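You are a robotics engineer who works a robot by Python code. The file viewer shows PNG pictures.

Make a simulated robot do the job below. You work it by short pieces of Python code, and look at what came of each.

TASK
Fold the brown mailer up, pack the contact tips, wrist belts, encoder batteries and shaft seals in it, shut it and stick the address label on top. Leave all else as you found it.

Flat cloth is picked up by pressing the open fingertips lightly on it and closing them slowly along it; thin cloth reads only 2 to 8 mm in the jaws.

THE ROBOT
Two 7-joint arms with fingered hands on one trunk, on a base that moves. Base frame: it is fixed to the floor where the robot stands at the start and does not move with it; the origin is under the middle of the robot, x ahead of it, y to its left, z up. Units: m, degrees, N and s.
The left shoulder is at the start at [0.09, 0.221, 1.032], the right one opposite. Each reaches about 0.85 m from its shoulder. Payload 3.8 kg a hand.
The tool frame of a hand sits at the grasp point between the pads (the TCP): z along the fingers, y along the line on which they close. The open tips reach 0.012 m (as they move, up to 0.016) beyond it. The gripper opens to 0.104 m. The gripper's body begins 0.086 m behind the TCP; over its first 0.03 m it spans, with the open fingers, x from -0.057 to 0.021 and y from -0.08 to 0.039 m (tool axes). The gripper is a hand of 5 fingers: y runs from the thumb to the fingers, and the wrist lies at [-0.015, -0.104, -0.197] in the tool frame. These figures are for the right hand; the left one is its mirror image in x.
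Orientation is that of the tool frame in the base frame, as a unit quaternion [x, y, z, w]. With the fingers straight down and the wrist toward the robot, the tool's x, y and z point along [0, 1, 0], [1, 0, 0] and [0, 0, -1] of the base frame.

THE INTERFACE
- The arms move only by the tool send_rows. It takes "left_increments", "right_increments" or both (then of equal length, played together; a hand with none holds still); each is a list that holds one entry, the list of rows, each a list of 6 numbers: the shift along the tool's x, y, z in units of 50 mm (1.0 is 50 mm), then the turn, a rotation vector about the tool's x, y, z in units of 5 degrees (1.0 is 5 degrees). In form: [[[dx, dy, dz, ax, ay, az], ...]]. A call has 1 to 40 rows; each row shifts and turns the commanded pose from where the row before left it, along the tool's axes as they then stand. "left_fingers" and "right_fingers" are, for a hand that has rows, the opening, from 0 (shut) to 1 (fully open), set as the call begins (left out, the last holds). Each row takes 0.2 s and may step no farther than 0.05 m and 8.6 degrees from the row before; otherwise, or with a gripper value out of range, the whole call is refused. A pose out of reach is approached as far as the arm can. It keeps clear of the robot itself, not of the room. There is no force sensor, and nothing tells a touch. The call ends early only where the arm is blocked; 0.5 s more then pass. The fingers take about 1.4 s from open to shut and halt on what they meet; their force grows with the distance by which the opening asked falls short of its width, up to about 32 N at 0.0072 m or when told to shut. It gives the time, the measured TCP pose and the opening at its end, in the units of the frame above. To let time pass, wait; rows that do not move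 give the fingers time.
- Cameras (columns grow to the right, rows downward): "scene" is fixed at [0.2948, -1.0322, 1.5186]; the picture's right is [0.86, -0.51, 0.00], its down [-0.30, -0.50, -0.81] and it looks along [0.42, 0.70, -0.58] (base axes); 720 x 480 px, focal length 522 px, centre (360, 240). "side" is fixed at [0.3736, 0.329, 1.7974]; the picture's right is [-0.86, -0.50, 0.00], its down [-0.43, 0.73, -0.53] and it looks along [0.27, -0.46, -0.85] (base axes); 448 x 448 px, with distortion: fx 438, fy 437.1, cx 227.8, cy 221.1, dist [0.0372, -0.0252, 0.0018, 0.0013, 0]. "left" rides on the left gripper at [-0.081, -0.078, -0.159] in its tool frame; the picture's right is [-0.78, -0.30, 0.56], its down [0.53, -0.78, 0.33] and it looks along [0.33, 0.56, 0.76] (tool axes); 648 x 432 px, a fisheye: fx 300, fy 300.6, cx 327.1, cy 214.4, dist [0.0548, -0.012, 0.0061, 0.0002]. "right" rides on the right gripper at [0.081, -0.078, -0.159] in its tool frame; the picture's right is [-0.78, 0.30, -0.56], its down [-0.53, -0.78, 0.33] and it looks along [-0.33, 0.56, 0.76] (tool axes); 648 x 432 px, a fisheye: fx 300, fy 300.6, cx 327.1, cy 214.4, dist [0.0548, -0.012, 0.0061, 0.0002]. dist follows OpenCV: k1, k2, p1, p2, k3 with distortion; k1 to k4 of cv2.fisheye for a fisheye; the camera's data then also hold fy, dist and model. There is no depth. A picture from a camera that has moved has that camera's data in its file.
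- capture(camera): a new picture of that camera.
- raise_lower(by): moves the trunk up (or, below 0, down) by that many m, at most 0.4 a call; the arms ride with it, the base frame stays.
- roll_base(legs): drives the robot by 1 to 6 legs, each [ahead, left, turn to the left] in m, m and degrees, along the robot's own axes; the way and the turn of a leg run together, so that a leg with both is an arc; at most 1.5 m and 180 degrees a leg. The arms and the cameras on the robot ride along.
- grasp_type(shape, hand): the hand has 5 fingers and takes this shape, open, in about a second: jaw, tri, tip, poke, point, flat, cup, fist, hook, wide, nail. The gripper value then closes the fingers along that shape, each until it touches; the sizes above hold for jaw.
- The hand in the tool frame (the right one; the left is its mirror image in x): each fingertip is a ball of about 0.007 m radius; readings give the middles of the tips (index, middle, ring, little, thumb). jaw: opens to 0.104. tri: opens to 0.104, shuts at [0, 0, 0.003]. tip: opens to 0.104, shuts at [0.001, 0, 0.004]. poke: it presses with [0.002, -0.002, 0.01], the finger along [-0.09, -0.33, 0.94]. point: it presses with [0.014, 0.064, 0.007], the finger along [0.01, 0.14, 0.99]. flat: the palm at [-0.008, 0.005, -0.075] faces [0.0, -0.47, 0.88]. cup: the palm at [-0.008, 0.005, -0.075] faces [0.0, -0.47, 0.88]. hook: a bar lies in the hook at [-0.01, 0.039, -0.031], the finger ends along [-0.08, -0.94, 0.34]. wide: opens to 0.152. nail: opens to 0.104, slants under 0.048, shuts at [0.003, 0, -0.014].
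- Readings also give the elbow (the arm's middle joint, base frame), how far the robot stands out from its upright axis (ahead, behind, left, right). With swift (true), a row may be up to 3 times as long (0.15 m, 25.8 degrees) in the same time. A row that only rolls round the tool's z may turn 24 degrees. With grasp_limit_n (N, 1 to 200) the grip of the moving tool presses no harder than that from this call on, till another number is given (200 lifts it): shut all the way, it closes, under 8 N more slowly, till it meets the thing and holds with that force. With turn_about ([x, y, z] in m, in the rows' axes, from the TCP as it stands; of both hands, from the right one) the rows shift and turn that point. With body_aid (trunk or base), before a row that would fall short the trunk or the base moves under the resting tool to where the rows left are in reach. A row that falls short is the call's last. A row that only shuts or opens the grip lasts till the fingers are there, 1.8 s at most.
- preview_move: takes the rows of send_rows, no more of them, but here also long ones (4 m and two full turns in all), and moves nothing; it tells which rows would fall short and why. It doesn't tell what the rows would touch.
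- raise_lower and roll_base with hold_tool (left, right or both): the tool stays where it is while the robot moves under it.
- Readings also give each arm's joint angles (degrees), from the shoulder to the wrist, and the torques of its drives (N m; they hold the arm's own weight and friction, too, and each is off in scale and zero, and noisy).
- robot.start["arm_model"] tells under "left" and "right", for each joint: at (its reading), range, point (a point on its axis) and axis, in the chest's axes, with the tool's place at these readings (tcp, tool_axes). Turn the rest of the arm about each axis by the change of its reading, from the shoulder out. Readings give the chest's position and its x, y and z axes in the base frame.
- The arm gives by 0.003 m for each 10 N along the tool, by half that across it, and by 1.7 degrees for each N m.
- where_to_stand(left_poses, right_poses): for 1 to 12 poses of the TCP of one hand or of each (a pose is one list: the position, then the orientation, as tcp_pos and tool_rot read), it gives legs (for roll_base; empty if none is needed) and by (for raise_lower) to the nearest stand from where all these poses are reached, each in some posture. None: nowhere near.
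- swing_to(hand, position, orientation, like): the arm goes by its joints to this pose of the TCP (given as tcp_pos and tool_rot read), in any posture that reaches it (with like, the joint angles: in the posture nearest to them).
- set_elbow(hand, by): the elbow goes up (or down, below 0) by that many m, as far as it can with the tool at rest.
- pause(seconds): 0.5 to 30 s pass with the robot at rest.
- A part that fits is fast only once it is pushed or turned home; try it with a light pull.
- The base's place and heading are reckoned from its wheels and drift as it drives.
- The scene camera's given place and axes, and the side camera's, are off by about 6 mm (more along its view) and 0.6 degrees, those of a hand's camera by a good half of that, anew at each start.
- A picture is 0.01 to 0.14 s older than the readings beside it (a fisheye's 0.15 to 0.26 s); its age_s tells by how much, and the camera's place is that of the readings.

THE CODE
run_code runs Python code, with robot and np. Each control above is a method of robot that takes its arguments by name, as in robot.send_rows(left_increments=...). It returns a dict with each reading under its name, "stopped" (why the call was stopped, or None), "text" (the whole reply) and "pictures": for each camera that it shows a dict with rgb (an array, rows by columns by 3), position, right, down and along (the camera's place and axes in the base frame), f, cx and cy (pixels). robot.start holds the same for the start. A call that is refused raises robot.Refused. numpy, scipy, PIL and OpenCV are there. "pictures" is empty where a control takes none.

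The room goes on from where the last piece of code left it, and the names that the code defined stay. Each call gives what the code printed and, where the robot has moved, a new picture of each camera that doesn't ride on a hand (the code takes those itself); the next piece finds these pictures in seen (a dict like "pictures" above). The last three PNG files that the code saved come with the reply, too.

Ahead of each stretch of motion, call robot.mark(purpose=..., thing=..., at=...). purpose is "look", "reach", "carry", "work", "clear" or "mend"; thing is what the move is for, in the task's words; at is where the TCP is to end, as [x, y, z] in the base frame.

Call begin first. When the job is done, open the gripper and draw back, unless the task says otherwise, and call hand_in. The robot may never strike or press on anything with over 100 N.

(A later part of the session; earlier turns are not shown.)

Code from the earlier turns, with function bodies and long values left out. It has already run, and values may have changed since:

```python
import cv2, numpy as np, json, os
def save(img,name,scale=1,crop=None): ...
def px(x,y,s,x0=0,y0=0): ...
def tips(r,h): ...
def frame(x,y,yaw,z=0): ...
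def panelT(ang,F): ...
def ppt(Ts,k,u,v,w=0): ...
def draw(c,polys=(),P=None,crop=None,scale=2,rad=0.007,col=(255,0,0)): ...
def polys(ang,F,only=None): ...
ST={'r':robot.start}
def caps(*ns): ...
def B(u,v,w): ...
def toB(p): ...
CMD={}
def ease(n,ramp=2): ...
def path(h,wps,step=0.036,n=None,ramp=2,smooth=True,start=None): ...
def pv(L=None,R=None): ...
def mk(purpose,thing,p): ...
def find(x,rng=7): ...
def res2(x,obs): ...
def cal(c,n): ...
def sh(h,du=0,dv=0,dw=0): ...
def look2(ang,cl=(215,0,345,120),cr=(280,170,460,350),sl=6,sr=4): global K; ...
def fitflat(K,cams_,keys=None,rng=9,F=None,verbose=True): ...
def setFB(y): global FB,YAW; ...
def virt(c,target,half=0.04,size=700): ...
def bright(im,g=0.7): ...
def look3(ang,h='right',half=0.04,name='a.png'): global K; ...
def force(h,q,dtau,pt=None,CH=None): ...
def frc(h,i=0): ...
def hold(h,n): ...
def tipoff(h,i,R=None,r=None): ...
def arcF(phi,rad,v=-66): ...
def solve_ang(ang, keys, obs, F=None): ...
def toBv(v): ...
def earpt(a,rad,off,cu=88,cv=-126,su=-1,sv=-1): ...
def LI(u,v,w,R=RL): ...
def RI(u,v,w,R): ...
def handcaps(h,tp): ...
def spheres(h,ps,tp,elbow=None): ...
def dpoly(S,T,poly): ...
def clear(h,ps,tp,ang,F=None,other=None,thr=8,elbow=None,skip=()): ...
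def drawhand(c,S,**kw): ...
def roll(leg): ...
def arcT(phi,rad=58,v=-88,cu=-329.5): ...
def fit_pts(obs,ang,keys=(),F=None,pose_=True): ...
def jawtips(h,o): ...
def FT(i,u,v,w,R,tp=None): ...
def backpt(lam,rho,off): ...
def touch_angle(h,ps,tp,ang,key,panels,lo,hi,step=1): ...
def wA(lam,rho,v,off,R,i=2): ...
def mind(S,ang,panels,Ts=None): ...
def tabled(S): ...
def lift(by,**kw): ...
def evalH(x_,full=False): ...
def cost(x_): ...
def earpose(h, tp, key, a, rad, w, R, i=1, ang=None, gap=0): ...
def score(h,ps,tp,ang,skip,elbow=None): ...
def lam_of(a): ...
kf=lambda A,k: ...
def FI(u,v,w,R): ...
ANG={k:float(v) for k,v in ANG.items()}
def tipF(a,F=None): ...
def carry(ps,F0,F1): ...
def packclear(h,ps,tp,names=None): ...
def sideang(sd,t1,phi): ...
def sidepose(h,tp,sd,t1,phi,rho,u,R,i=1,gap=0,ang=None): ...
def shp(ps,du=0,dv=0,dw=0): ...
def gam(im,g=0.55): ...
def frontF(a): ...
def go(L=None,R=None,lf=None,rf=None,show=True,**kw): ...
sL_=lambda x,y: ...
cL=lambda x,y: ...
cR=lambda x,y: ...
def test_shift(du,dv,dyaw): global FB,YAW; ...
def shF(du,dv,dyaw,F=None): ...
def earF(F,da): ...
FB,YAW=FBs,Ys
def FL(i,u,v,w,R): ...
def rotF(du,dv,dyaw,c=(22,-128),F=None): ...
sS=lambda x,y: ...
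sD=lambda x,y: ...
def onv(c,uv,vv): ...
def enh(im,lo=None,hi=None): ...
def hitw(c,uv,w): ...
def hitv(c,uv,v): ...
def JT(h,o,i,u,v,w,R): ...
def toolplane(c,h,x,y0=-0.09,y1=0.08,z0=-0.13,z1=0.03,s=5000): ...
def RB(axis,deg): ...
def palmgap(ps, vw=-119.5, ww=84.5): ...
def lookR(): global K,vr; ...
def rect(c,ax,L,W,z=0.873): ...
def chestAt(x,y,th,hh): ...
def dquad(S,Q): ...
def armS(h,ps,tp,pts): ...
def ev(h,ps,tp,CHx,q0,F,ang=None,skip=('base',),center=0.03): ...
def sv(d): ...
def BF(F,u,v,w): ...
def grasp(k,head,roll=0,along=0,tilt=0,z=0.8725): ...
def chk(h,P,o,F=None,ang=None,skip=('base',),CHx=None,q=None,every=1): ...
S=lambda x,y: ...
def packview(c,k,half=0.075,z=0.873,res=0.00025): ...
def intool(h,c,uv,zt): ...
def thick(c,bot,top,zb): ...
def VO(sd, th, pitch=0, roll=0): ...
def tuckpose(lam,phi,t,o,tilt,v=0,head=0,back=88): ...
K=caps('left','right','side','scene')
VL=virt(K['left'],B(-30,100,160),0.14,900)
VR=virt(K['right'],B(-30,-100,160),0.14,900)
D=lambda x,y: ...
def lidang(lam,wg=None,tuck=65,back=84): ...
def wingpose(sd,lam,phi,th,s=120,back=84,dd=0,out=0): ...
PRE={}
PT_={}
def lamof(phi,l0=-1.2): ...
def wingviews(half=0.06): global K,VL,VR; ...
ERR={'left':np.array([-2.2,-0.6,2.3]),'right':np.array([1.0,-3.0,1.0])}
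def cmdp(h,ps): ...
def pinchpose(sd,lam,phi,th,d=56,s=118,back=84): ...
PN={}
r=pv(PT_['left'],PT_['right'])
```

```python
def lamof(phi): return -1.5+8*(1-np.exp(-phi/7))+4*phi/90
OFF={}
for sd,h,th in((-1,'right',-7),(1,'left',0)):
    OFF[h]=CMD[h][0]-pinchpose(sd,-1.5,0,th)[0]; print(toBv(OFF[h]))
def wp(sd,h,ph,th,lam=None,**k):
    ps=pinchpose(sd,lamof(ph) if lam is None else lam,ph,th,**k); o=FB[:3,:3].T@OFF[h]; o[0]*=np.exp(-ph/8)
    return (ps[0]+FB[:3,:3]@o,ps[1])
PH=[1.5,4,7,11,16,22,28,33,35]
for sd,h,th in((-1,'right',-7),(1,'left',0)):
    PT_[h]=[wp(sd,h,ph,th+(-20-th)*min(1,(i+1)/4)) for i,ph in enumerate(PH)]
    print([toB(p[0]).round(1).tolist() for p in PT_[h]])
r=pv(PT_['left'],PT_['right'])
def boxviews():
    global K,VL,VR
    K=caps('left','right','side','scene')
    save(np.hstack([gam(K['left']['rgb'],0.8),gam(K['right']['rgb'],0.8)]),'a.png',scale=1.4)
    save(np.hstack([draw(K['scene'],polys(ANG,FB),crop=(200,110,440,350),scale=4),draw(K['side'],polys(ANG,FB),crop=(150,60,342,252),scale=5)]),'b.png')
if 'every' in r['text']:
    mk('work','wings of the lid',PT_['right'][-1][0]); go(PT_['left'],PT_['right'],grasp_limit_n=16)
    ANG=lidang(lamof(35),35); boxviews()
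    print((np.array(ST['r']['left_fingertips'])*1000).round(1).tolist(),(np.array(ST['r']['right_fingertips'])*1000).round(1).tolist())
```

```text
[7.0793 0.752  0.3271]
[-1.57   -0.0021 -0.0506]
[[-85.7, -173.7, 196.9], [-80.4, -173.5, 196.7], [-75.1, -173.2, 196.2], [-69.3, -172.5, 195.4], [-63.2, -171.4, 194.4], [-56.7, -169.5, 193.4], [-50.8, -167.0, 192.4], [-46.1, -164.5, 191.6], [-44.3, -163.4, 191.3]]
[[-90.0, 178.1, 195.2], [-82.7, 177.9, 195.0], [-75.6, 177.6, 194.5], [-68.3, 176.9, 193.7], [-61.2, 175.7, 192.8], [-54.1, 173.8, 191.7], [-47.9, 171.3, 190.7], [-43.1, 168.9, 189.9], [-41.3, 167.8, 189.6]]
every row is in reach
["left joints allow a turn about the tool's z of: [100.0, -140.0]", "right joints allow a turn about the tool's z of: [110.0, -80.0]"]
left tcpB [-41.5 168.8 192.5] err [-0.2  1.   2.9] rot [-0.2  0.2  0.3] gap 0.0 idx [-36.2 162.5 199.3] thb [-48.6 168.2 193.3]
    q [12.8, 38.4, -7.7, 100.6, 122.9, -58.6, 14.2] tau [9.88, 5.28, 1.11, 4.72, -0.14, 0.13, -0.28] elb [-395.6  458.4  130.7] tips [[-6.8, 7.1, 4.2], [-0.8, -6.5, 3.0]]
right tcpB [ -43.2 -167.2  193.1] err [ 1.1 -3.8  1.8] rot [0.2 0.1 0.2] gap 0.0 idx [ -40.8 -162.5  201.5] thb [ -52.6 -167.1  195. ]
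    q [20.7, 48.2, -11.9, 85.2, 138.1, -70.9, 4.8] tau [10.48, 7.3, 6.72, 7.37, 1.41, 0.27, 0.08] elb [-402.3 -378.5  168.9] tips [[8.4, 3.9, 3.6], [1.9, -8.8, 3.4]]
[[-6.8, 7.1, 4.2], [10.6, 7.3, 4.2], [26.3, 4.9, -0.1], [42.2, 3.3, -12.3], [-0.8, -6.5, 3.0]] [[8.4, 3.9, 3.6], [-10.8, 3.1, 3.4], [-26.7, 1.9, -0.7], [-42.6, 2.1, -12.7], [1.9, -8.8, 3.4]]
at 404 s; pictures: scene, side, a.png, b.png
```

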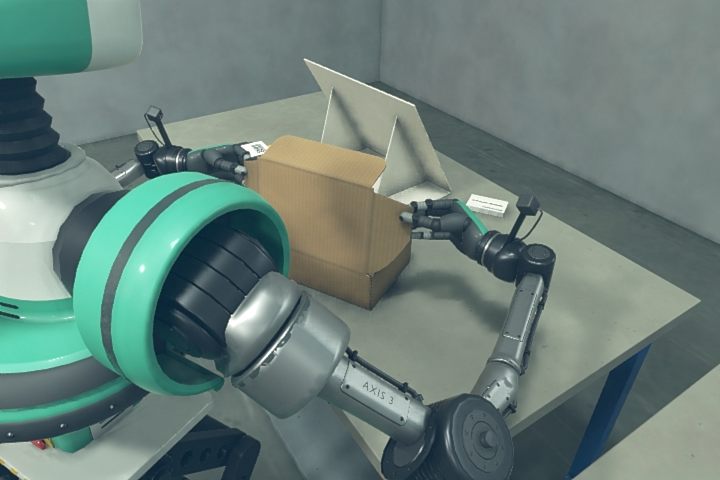

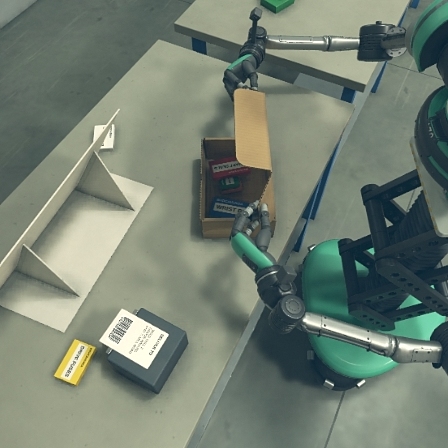

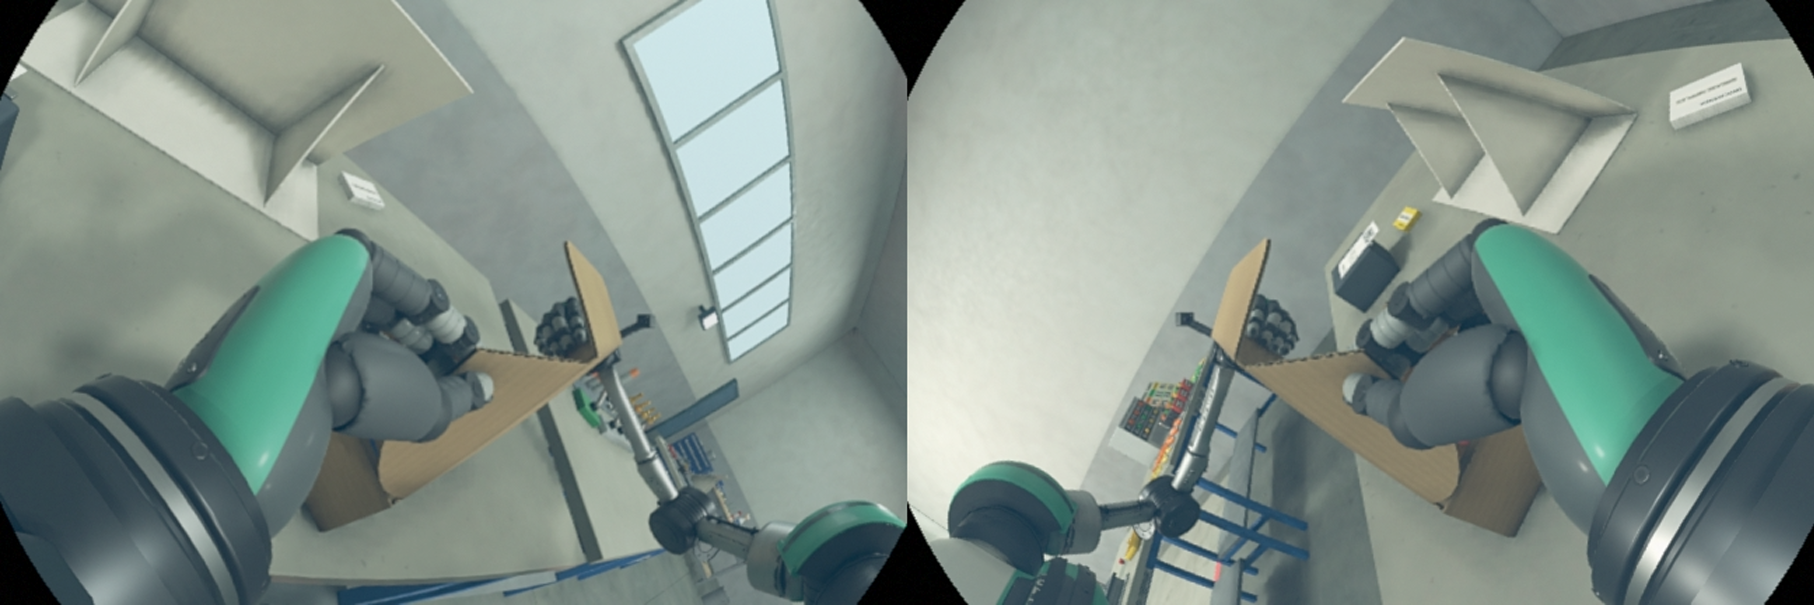

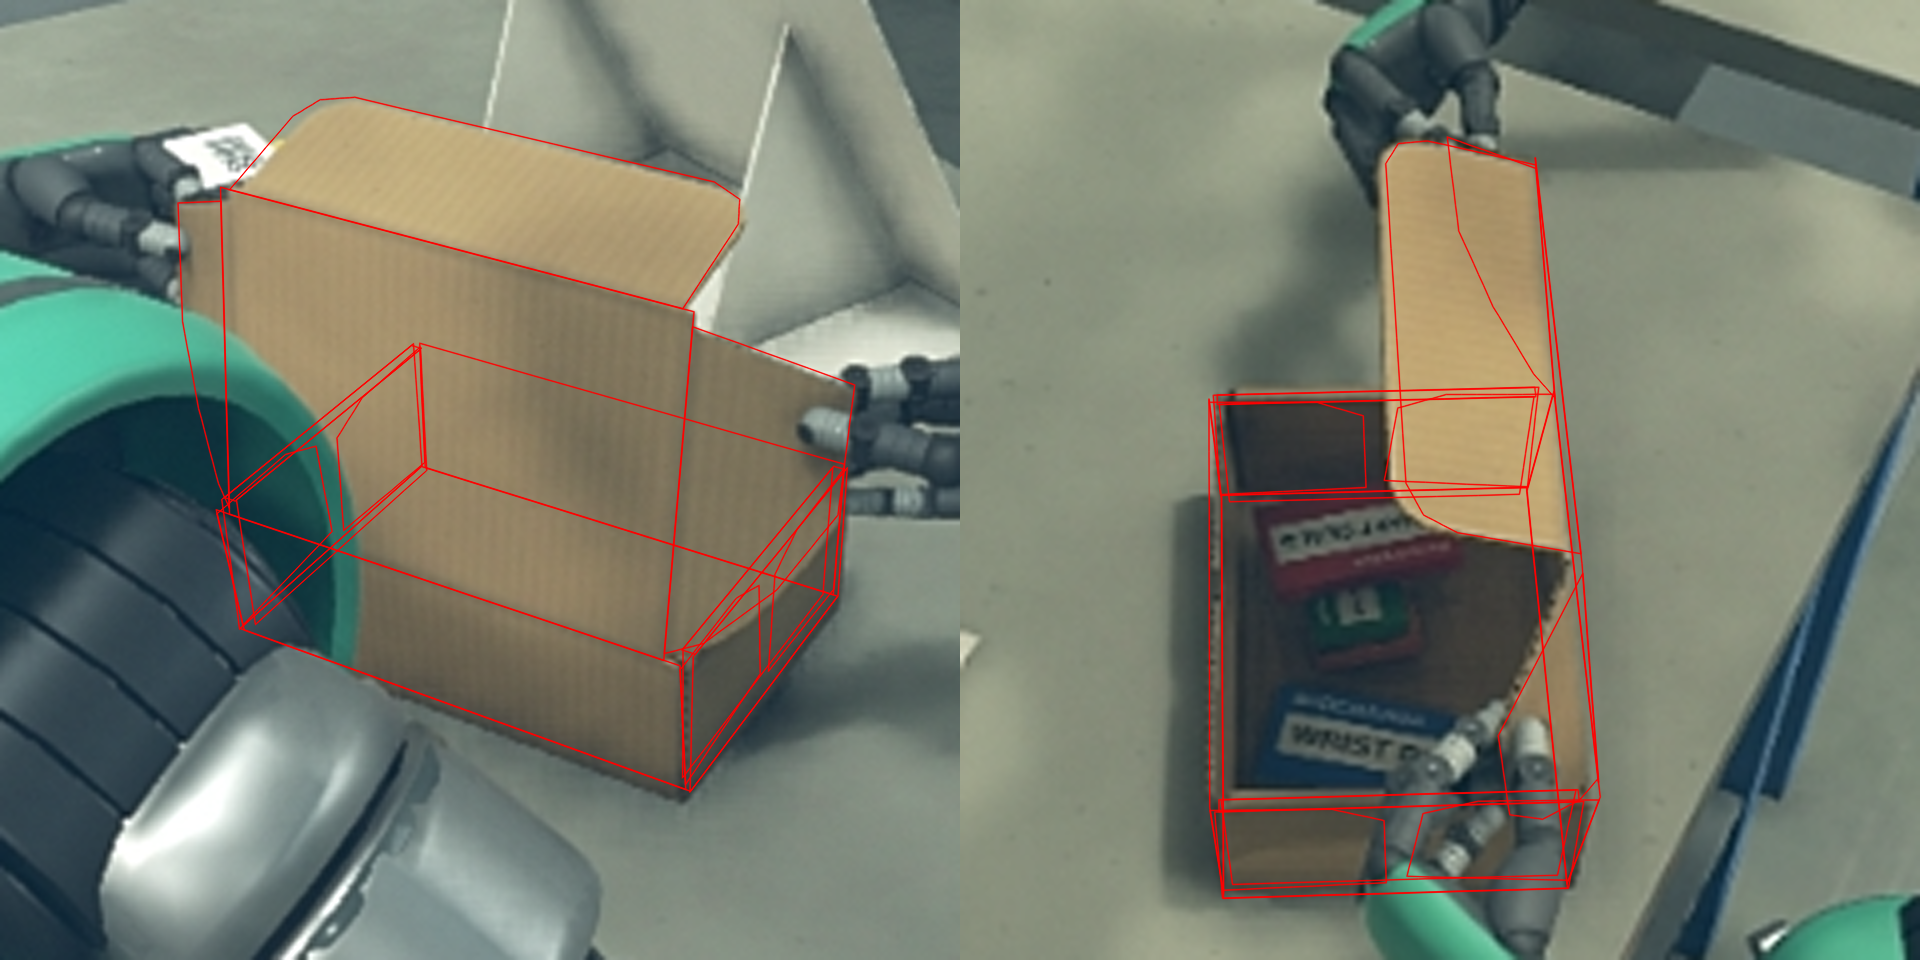

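```python
PH=[39,46,53,60,64]
for sd,h in((-1,'right'),(1,'left')): PT_[h]=[wp(sd,h,ph,-20-3*(i+1)/5) for i,ph in enumerate(PH)]
r=pv(PT_['left'],PT_['right'])
if 'every' in r['text']:
    mk('work','wings of the lid',PT_['right'][-1][0]); go(PT_['left'],PT_['right'],grasp_limit_n=10)
    ANG=lidang(lamof(64),60); boxviews()
    print((np.array(ST['r']['left_fingertips'])*1000).round(1).tolist(),(np.array(ST['r']['right_fingertips'])*1000).round(1).tolist())
    VL=virt(K['left'],B(-40,130,150),0.12,900); VR=virt(K['right'],B(-40,-130,150),0.12,900)
    save(np.hstack([draw(v_,polys(ANG,FB,only=('wL','wR','lid','tuck','sL','sR')),scale=1) for v_ in(VL,VR)]),'a.png')
```

```text
every row is in reach
["left joints allow a turn about the tool's z of: [90.0, -130.0]", "right joints allow a turn about the tool's z of: [110.0, -70.0]"]
left tcpB [-21.8 148.6 189.5] err [-1.3  2.2  4. ] rot [-0.4  0.4 -0.1] gap 0.0 idx [-16.3 142.1 196.8] thb [-28.2 148.2 189.3]
    q [21.0, 34.7, -13.0, 93.0, 121.7, -62.0, 13.5] tau [11.51, 3.52, 0.29, 4.66, -0.25, 0.24, -0.3] elb [-359.3  439.2  130.5] tips [[-7.3, 7.6, 3.9], [0.2, -5.8, 2.9]]
right tcpB [ -23.  -147.6  190.8] err [ 0.6 -5.6  3.6] rot [0.4 0.3 0.6] gap 0.0005 idx [ -19.4 -141.4  197.8] thb [ -33.2 -150.3  190.8]
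    q [28.9, 43.4, -17.1, 78.6, 135.3, -74.4, 5.0] tau [11.54, 4.65, 4.64, 7.49, 0.92, 0.15, -0.06] elb [-370.5 -360.4  167.8] tips [[7.0, 5.8, 4.3], [0.0, -10.4, 1.6]]
[[-7.3, 7.6, 3.9], [10.9, 7.3, 5.7], [26.8, 8.3, -0.5], [42.2, 3.3, -12.3], [0.2, -5.8, 2.9]] [[7.0, 5.8, 4.3], [-11.7, 4.0, 4.1], [-28.0, 3.7, 0.6], [-42.6, 2.1, -12.7], [0.0, -10.4, 1.6]]
at 406 s; pictures: scene, side, b.png, a.png
```

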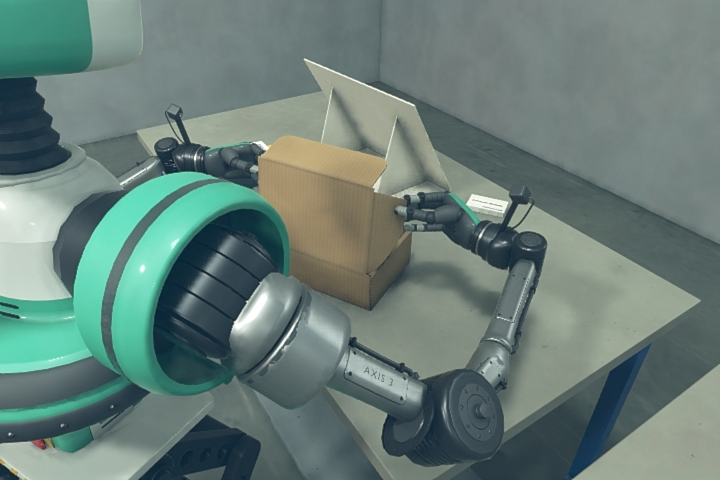

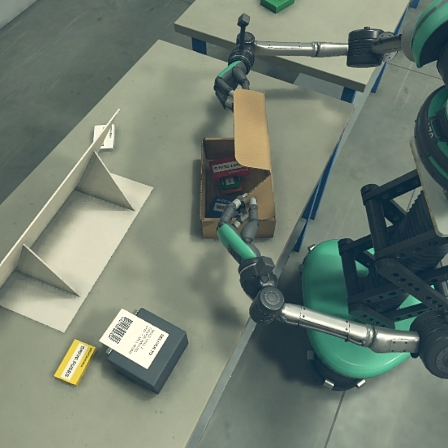

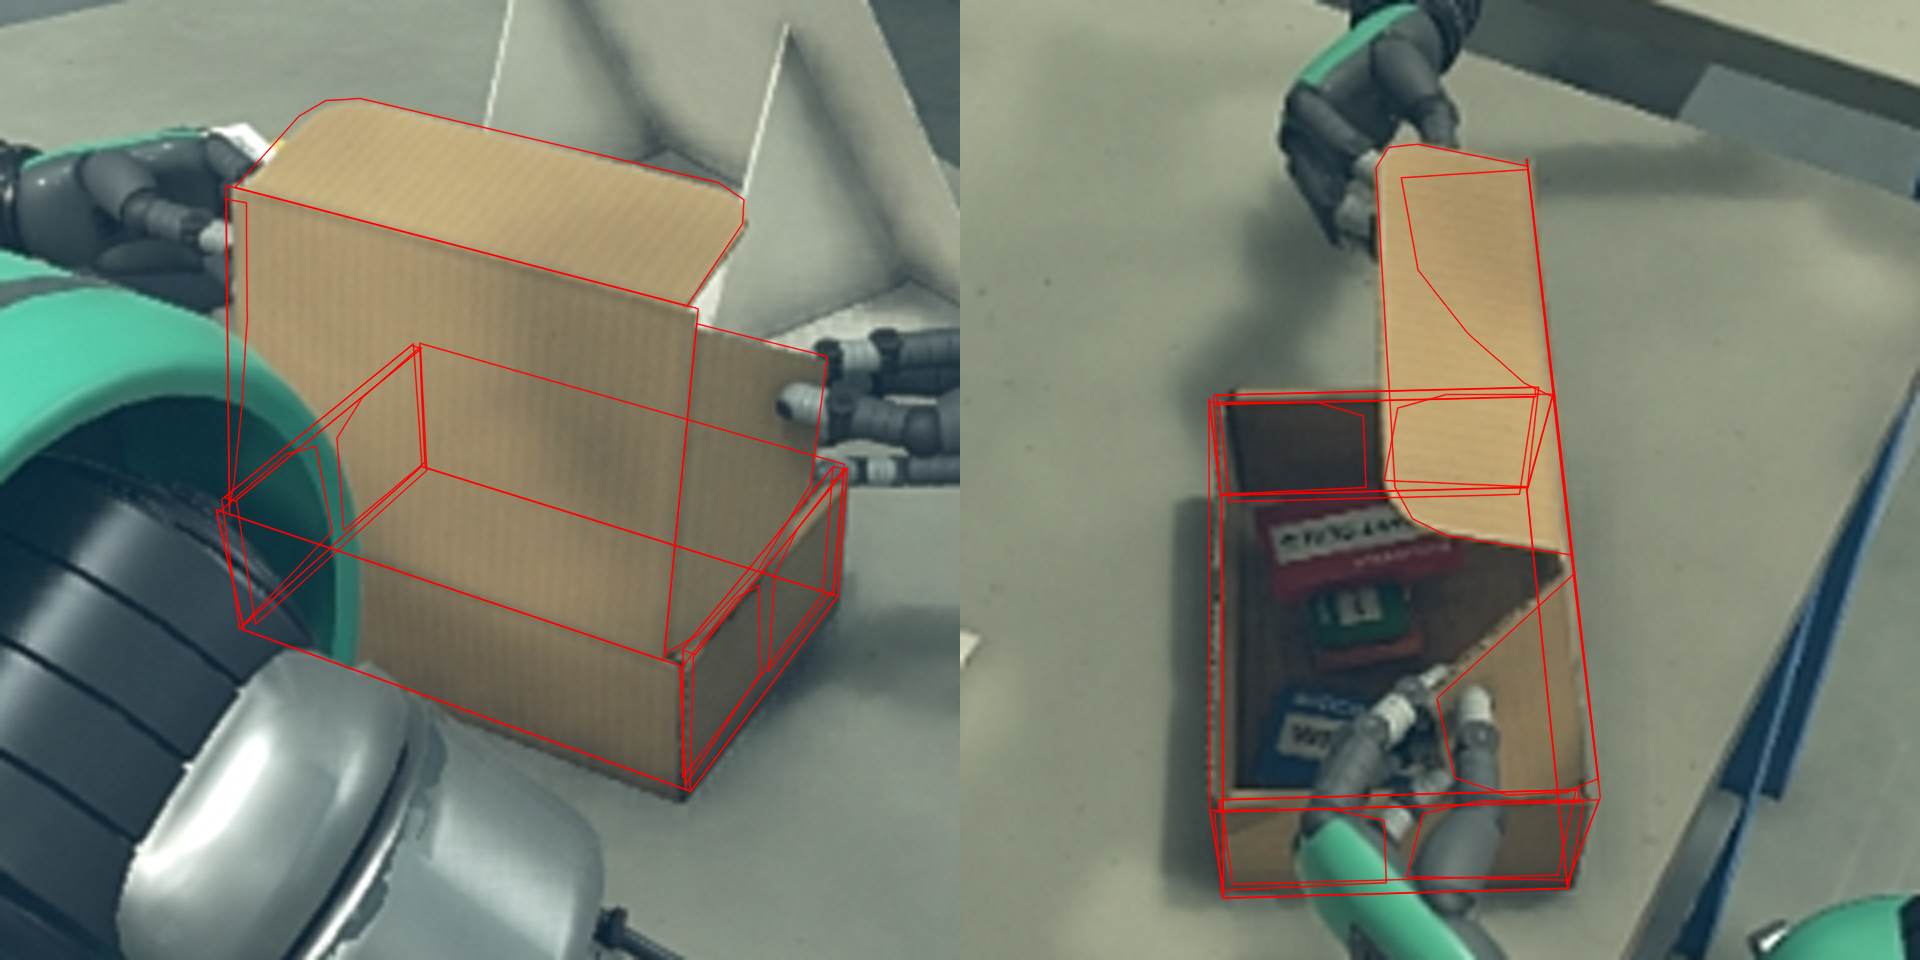

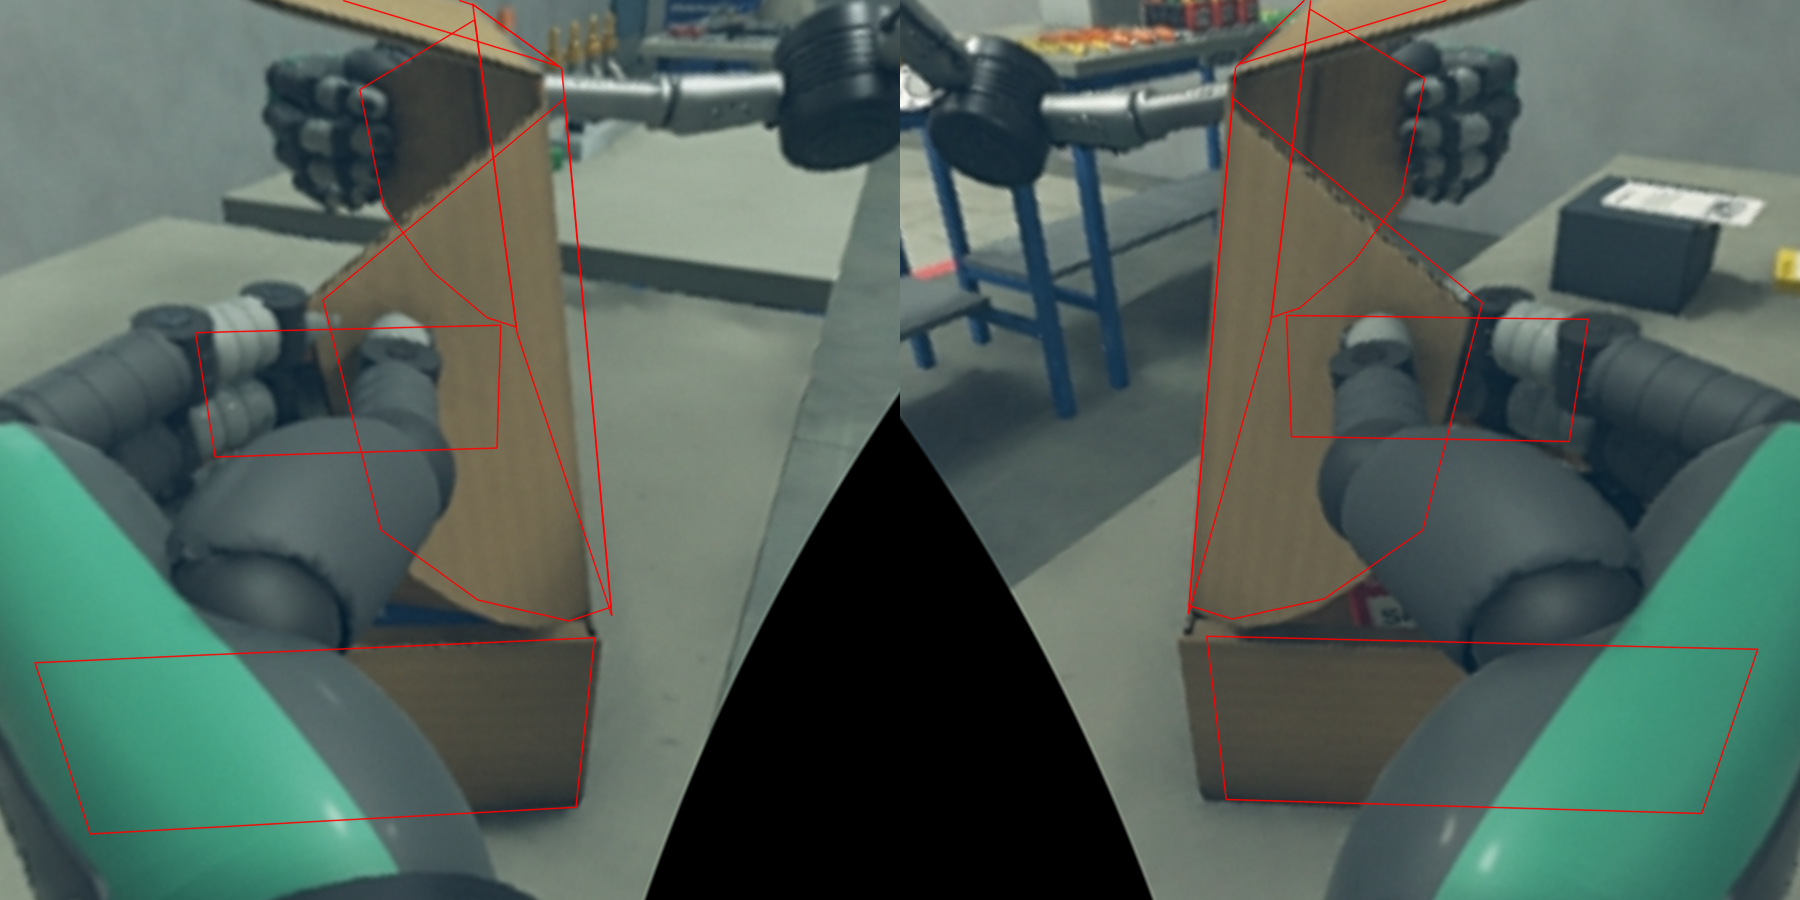

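```python
obs=[(VL,'base',-85,130,(578,803)),(VL,'sL',-85,210,(598,642)),(VL,'lid',-329.5,116,(542,74)),(VL,'wL',-298,188,(311,300)),(VL,'wL',-323,119,(543,108)),(VL,'wL',-168,119,(586,610)),
     (VR,'base',-85,-130,(305,796)),(VR,'sR',-85,-210,(281,642)),(VR,'lid',-329.5,-116,(333,72)),(VR,'wR',-298,-188,(571,305)),(VR,'wR',-323,-119,(333,108)),(VR,'wR',-168,-119,(297,610))]
y,an=fit_pts(obs,ANG,('back','lid','wR','wL')); print(toB(np.r_[y[:2],0.862]))
A5={**ANG,**an}; F5=frame(*y,0.862); Ts=panelT(A5,F5)
for h,k in(('left','wL'),('right','wR')):
    print(h,[(np.linalg.inv(Ts[k])@np.r_[t,1]*1000)[:3].round(1).tolist() for t in tips(ST['r'],h)])
```

```text
[ 0.6833 -0.2698 30.5682 89.0329 10.0567 57.4065 54.3233] [  1.7   6.1   0.5  -9.4  -2.9  -9.9   0.1  -0.2  -2.9 -11.7   5.5  -2.9   0.7   6.9   2.6  -9.6   1.   -8.4   0.4   0.9   0.3 -11.2  -5.5  -3.6]
[-4.1 -2.2  0. ]
left [[-291.0, 174.8, 8.8], [-272.9, 175.3, 11.3], [-257.6, 182.9, 10.3], [-242.3, 192.1, 1.2], [-281.7, 169.5, -2.2]]
right [[-292.5, -175.1, 11.0], [-273.8, -176.7, 11.0], [-257.8, -181.5, 10.3], [-243.9, -193.6, 3.1], [-283.4, -169.7, -3.4]]
at 406 s; pictures: none, as the robot has not moved
```

```python
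FBold=FB.copy(); setFB(y); dyaw=31.8-y[2]
def thumbP(sd,lam,phi,d,s=118,back=89):
    Ts=panelT(lidang(lam,phi,back=back),FB); return ppt(Ts,'wL' if sd>0 else 'wR',-164.5-s,sd*(118+d),-6.5)
TO=np.array([0,-0.0225,0.003]); T0={}; TH0={}
for sd,h in((-1,'right'),(1,'left')):
    tcur=np.array(ST['r'][h+'_fingertips'])[4]; T0[h]=CMD[h][0]+CMD[h][1]@tcur-thumbP(sd,9,60,51.5); TH0[h]=tcur
    z=FB[:3,:3].T@CMD[h][1][:,2]; th0=np.degrees(np.arctan2(z[0],abs(z[1]))); print(h,toBv(T0[h]),th0,toB(tips(ST['r'],h)[4]),toB(thumbP(sd,9,60,51.5)))
    TH0[h+'th']=th0
def tp2(sd,h,lam,phi,th,tt=TO,back=89,ext=0):
    rel=phi+th; d=51.5-5.5*np.radians(rel-(60+TH0[h+'th'])); R=VO(sd,th)
    return (thumbP(sd,lam,phi,d,back=back)+T0[h]+FB[:3,1]*sd*ext/1000-R@tt,R)
for sd,h in((-1,'right'),(1,'left')):
    th0=TH0[h+'th']
    P=[tp2(sd,h,9,60.5,th0,(TH0[h]+TO)/2),tp2(sd,h,9,62,th0)]
    for t in ease(6,1): P.append(tp2(sd,h,9+5*t,62+31*t,th0+(3-th0)*t))
    PT_[h]=P; print([toB(p[0]).round().tolist() for p in P],toB(P[-1][0]+P[-1][1]@TO))
r=pv(PT_['left'],PT_['right'])
def sideviews(ang,tg=(-40,130,150),half=0.12):
    global K,VL,VR
    K=caps('left','right','side','scene')
    VL=virt(K['left'],B(tg[0],tg[1],tg[2]),half,900); VR=virt(K['right'],B(tg[0],-tg[1],tg[2]),half,900)
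    save(np.hstack([draw(v_,polys(ang,FB,only=('wL','wR','lid','tuck','sL','sR')),scale=1) for v_ in(VL,VR)]),'a.png')
    save(np.hstack([cv2.resize(K['scene']['rgb'][110:350,200:440],(960,960),interpolation=cv2.INTER_CUBIC),cv2.resize(K['side']['rgb'][60:252,150:342],(960,960),interpolation=cv2.INTER_CUBIC)]),'b.png')
if 'every' in r['text']:
    mk('work','wings of the lid',PT_['right'][-1][0]); go(PT_['left'],PT_['right'],lf=0.27,rf=0.27,grasp_limit_n=200)
    ANG=lidang(14,92,back=89); sideviews(ANG)
```

```text
right [-0.0545  6.3528 -2.9149] -24.231842839417602 [ -25.9 -148.7  190.8] [ -26.6 -149.4  190.1]
left [ 0.6206 -1.7493 -4.7925] -21.768157160582398 [-27.3 149.8 189.3] [-26.6 149.4 190.1]
[[-10.0, -138.0, 187.0], [-4.0, -135.0, 187.0], [-2.0, -134.0, 186.0], [2.0, -130.0, 185.0], [5.0, -127.0, 184.0], [8.0, -124.0, 182.0], [9.0, -121.0, 181.0], [10.0, -120.0, 180.0]] [ -12.8 -115.7  180.4]
[[-12.0, 145.0, 185.0], [-3.0, 140.0, 185.0], [-1.0, 139.0, 184.0], [3.0, 136.0, 183.0], [6.0, 132.0, 182.0], [8.0, 129.0, 180.0], [10.0, 126.0, 179.0], [10.0, 124.0, 178.0]] [-11.9 120.3 178.5]
every row is in reach
["left joints allow a turn about the tool's z of: [170.0, -180.0]", "right joints allow a turn about the tool's z of: [160.0, -110.0]"]
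left tcpB [  8.7 124.8 180. ] err [-1.8  0.3  1.5] rot [0.1 0.3 0. ] gap 0.0305 idx [ 29.7 121.4 185.7] thb [-13.8 121.  179.9]
    q [10.5, 36.8, -15.9, 109.4, 103.1, -27.4, 27.7] tau [10.78, 4.15, 2.43, 5.62, 0.22, 0.54, -0.06] elb [-408.9  439.2  118.6] tips [[-5.8, 20.8, 4.5], [0.2, -22.6, 2.6]]
right tcpB [   9.9 -122.2  182.3] err [ 0.4 -2.3  1.9] rot [0.3 0.1 0.4] gap 0.0298 idx [  30.6 -119.   189.2] thb [ -15.3 -117.3  183. ]
    q [9.6, 46.6, -10.5, 102.1, 129.0, -35.5, 10.3] tau [8.34, 6.79, 6.84, 6.79, 0.66, 0.27, 0.01] elb [-425.  -380.   154.3] tips [[6.9, 20.5, 4.2], [0.6, -25.4, 3.7]]
at 408 s; pictures: scene, side, a.png, b.png
```

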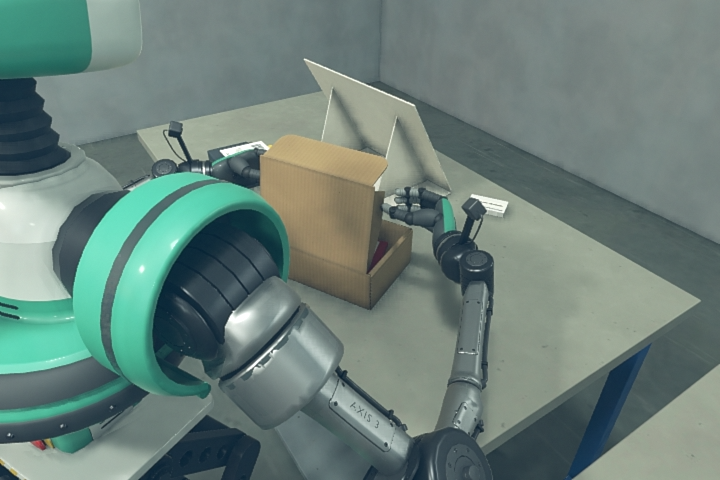

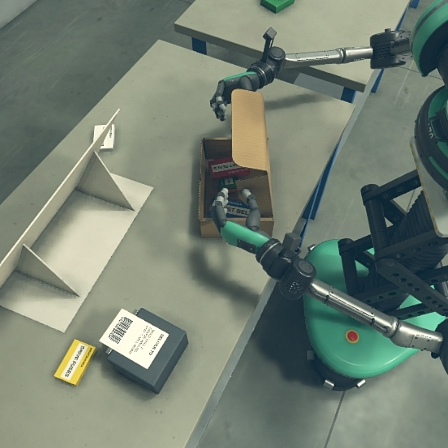

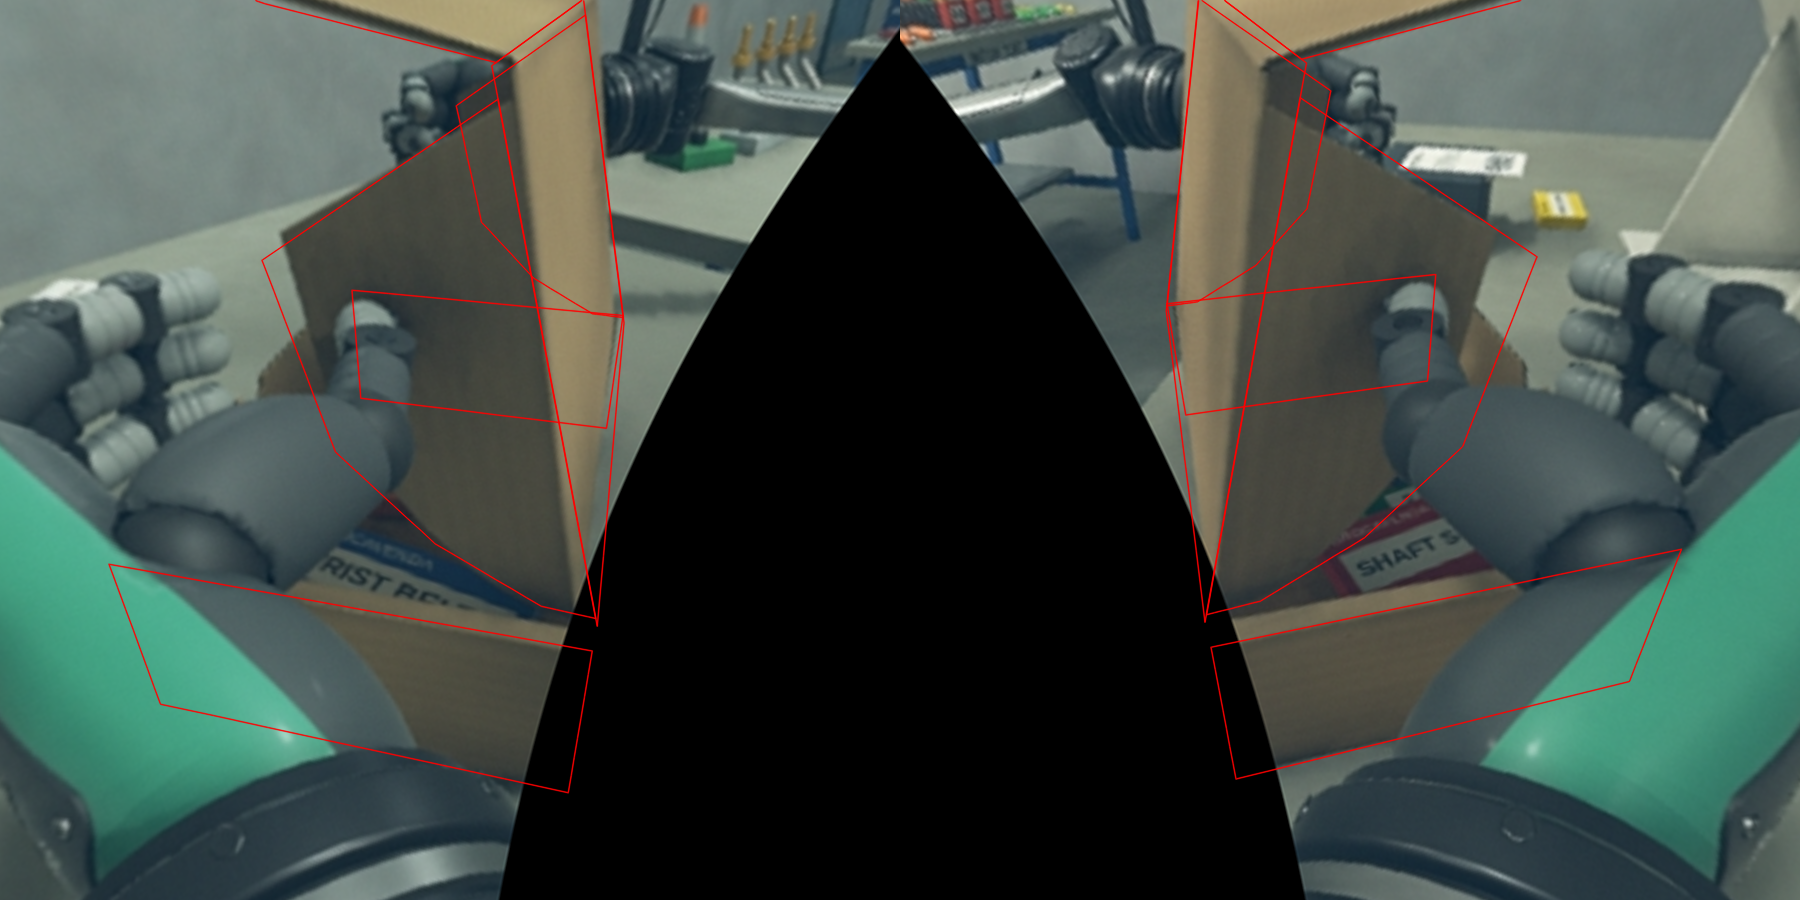

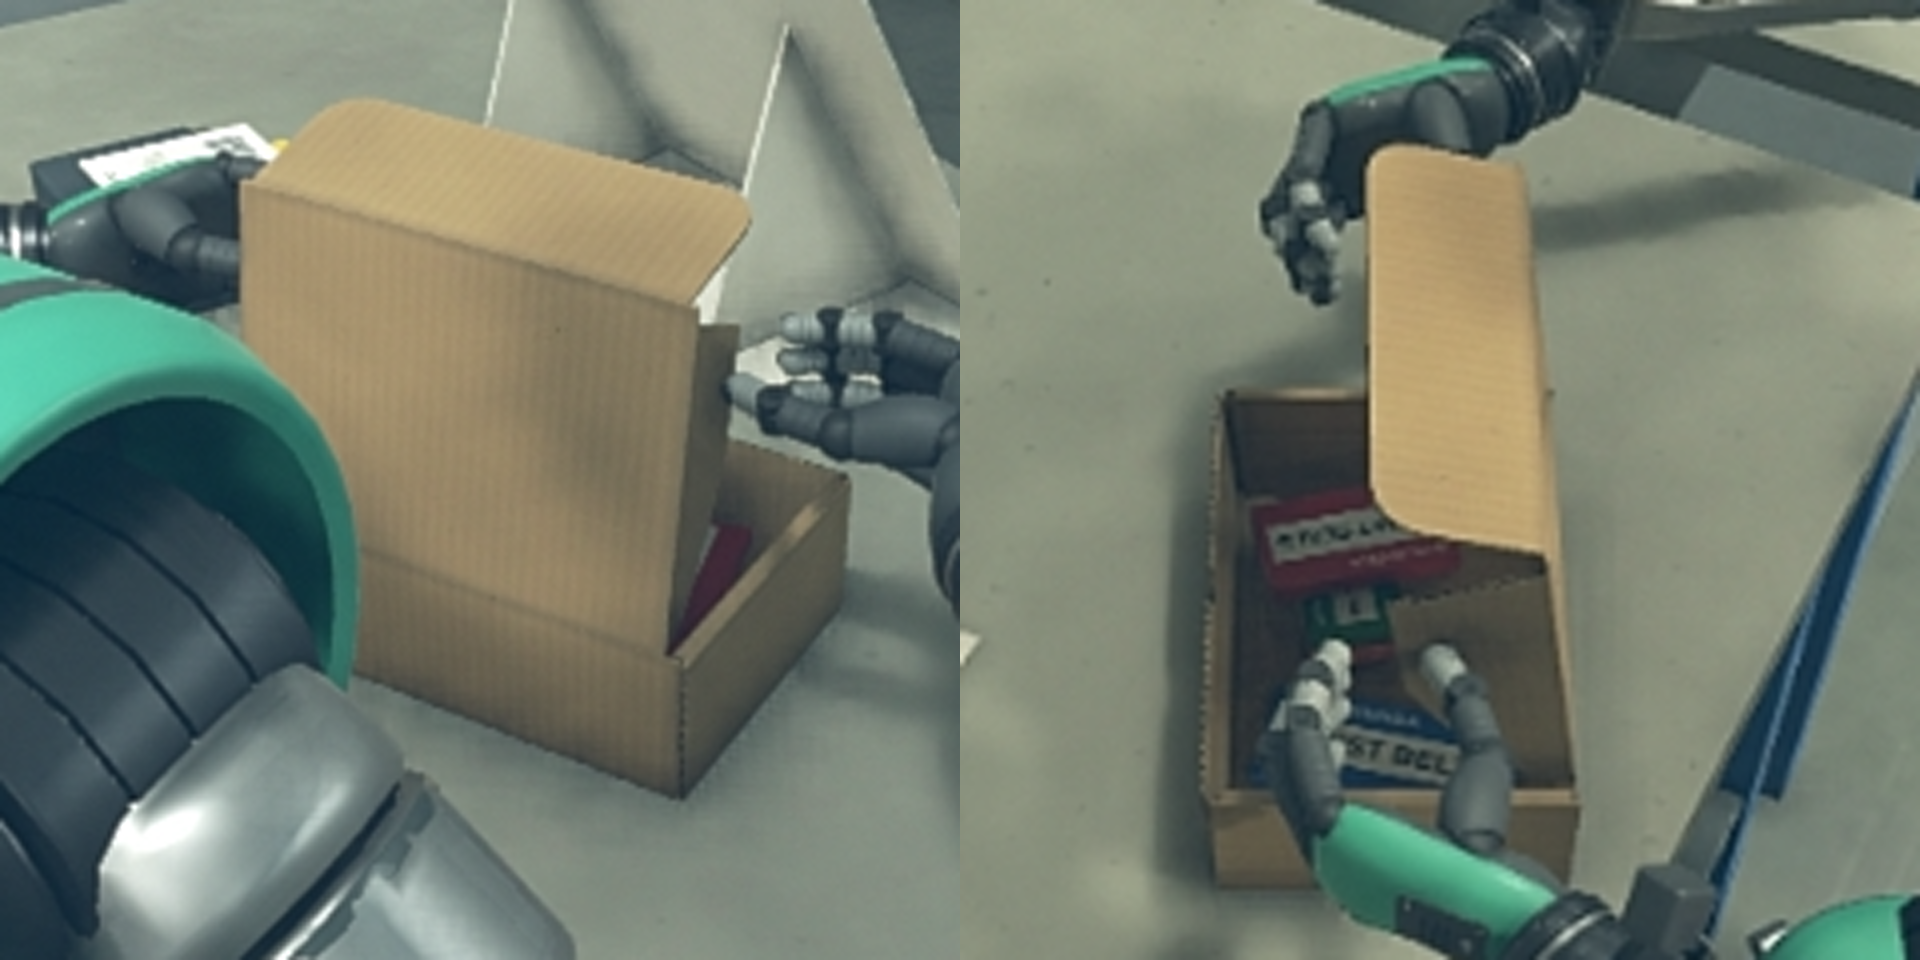

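```python
S=lambda x,y:px(x,y,4,200,110); D=lambda x,y:px(x-960,y,5,150,60)
obsF=[(K['side'],'front',164.5,-128,D(1222,392)),(K['side'],'front',164.5,128,D(1205,797)),(K['side'],'base',85,130,D(1217,883)),(K['side'],'base',-85,130,D(1570,881)),(K['side'],'lid',-329.5,116,D(1545,555)),(K['side'],'lid',-329.5,-116,D(1520,168)),(K['side'],'wL',-298,188,D(1393,600)),
      (K['scene'],'base',-85,-130,S(682,795)),(K['scene'],'back',-164.5,-128,S(682,660)),(K['scene'],'lid',-329.5,-118,S(696,310)),(K['scene'],'lid',-329.5,118,S(242,182)),(K['scene'],'wR',-298,-188,S(737,325)),(K['scene'],'front',164.5,-130,S(848,478)),
      (K['side'],'tuck',-396,107,D(1385,512)),(K['side'],'tuck',-396,-107,D(1378,150))]
y,an=fit_pts(obsF,ANG,('back','lid','wR','wL','front','tuck')); print(toB(np.r_[y[:2],0.862]))
obs=[(VL,'lid',-329.5,116,(511,60)),(VL,'wL',-298,188,(283,233)),(VL,'wL',-323,119,(511,100)),(VL,'wL',-168,119,(575,605)),
     (VR,'lid',-329.5,-116,(365,64)),(VR,'wR',-298,-188,(591,228)),(VR,'wR',-323,-119,(367,104)),(VR,'wR',-168,-119,(328,612))]
y2,an2=fit_pts(obs,{**ANG,**an},('lid','wR','wL')); print(toB(np.r_[y2[:2],0.862]))
for yy,aa in((y,an),(y2,{**an,**an2})):
    Ts=panelT({**ANG,**aa},frame(*yy,0.862))
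    print([(np.linalg.inv(Ts[k])@np.r_[tips(ST['r'],h)[4],1]*1000)[:3].round(1).tolist() for h,k in(('left','wL'),('right','wR'))])
```

```text
[  0.6847  -0.2689  29.9486  88.5199  11.6356 101.9265 102.7077  88.9297  65.8385] [ 0.3 -0.8  0.7  0.9  0.3  1.7 -1.1  2.1  0.3  1.   0.3 -1.4 -0.5 -0.1  0.7  1.4 -0.   1.5  1.2 -1.  -0.6 -1.5  0.1 -0.3  1.5 -0.4  0.2  1.   0.5 -0.7]
[1.7 0.  0. ]
[  0.6882  -0.2713  29.5563  12.5511 105.2523  96.9717] [  0.8  -7.1  -2.3  -3.8  -1.  -11.2   3.3   4.8   4.   -9.7   3.1  -5.3   4.1 -11.1 -17.    6.5]
[ 3.4 -3.8  0. ]
[[-275.2, 167.2, -14.0], [-278.4, -168.6, -10.2]]
[[-275.5, 163.6, -12.1], [-279.0, -166.2, -8.8]]
at 408 s; pictures: none, as the robot has not moved
```

```python
setFB([y[0],y[1],30.1]); ANG.update(an); 
HG=B(-86.5,0,80)
for sd,h in((-1,'right'),(1,'left')):
    t0=CMD[h][0]+CMD[h][1]@TO; z=FB[:3,:3].T@CMD[h][1][:,2]; th0=np.degrees(np.arctan2(z[0],abs(z[1])))
    P=[]
    for t in ease(11,2):
        R=VO(sd,th0+(30-th0)*t); P.append((HG+RB(1,47*t)@(t0-HG)-R@TO,R))
    PT_[h]=P; print([toB(p[0]+p[1]@TO).round().tolist() for p in P[::2]])
    a=lidang(57,98,back=88.5); print(clear(h,P[-1],jawtips(h,0.27),a,thr=12,skip=('eFR','eFL','eBR','eBL')))
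r=pv(PT_['left'],PT_['right'])
if 'every' in r['text']:
    mk('work','lid of the mailer',PT_['right'][-1][0]); go(PT_['left'],PT_['right'])
    ANG=lidang(57,98,back=88.5); sideviews(ANG,(10,120,120),0.11)
```

```text
[[-10.0, -116.0, 178.0], [4.0, -116.0, 166.0], [18.0, -116.0, 148.0], [28.0, -116.0, 128.0], [35.0, -116.0, 106.0], [37.0, -116.0, 95.0]]
front:midD5,rngD8 wR:thb-7 sR:midD-2,rngD0,thb7 rR:midD-2,rngD8,thb6 iR:midD5,rngD9,thb7
[[-12.0, 120.0, 176.0], [2.0, 120.0, 164.0], [16.0, 120.0, 146.0], [26.0, 120.0, 127.0], [33.0, 120.0, 106.0], [35.0, 120.0, 95.0]]
front:midD10 wL:thb-2 sL:midD1,rngD4,thb6 rL:midD2,rngD11,thb5 iL:midD9,thb6
every row is in reach
["left joints allow a turn about the tool's z of: [320.0, -20.0]", "right joints allow a turn about the tool's z of: [30.0, -160.0]"]
left tcpB [ 51.4 134.5  95.6] err [-1.3  0.5  1. ] rot [-0.2  0.1  0.2] gap 0.0285 idx [ 71.6 141.1 101.4] thb [ 33.8 120.7  96.4]
    q [0.9, 15.4, -13.2, 104.2, 54.7, -9.3, 50.0] tau [8.06, 0.77, -0.05, 6.0, -0.16, 0.98, -0.09] elb [-457.8  339.8   69. ] tips [[-5.8, 20.8, 4.5], [-0.7, -22.1, 3.1]]
right tcpB [  54.9 -130.9   98.2] err [ 0.2 -1.2  3.1] rot [0.4 0.1 0.1] gap 0.0268 idx [  74.8 -137.6  105. ] thb [  37.  -117.4   98.4]
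    q [2.2, 33.3, -13.0, 101.4, 117.2, -6.4, 5.0] tau [8.11, 5.89, 5.56, 7.64, 0.27, 0.1, 0.09] elb [-450.4 -328.2  104.4] tips [[6.9, 20.5, 4.2], [0.1, -22.3, 2.8]]
at 410 s; pictures: scene, side, a.png, b.png
```

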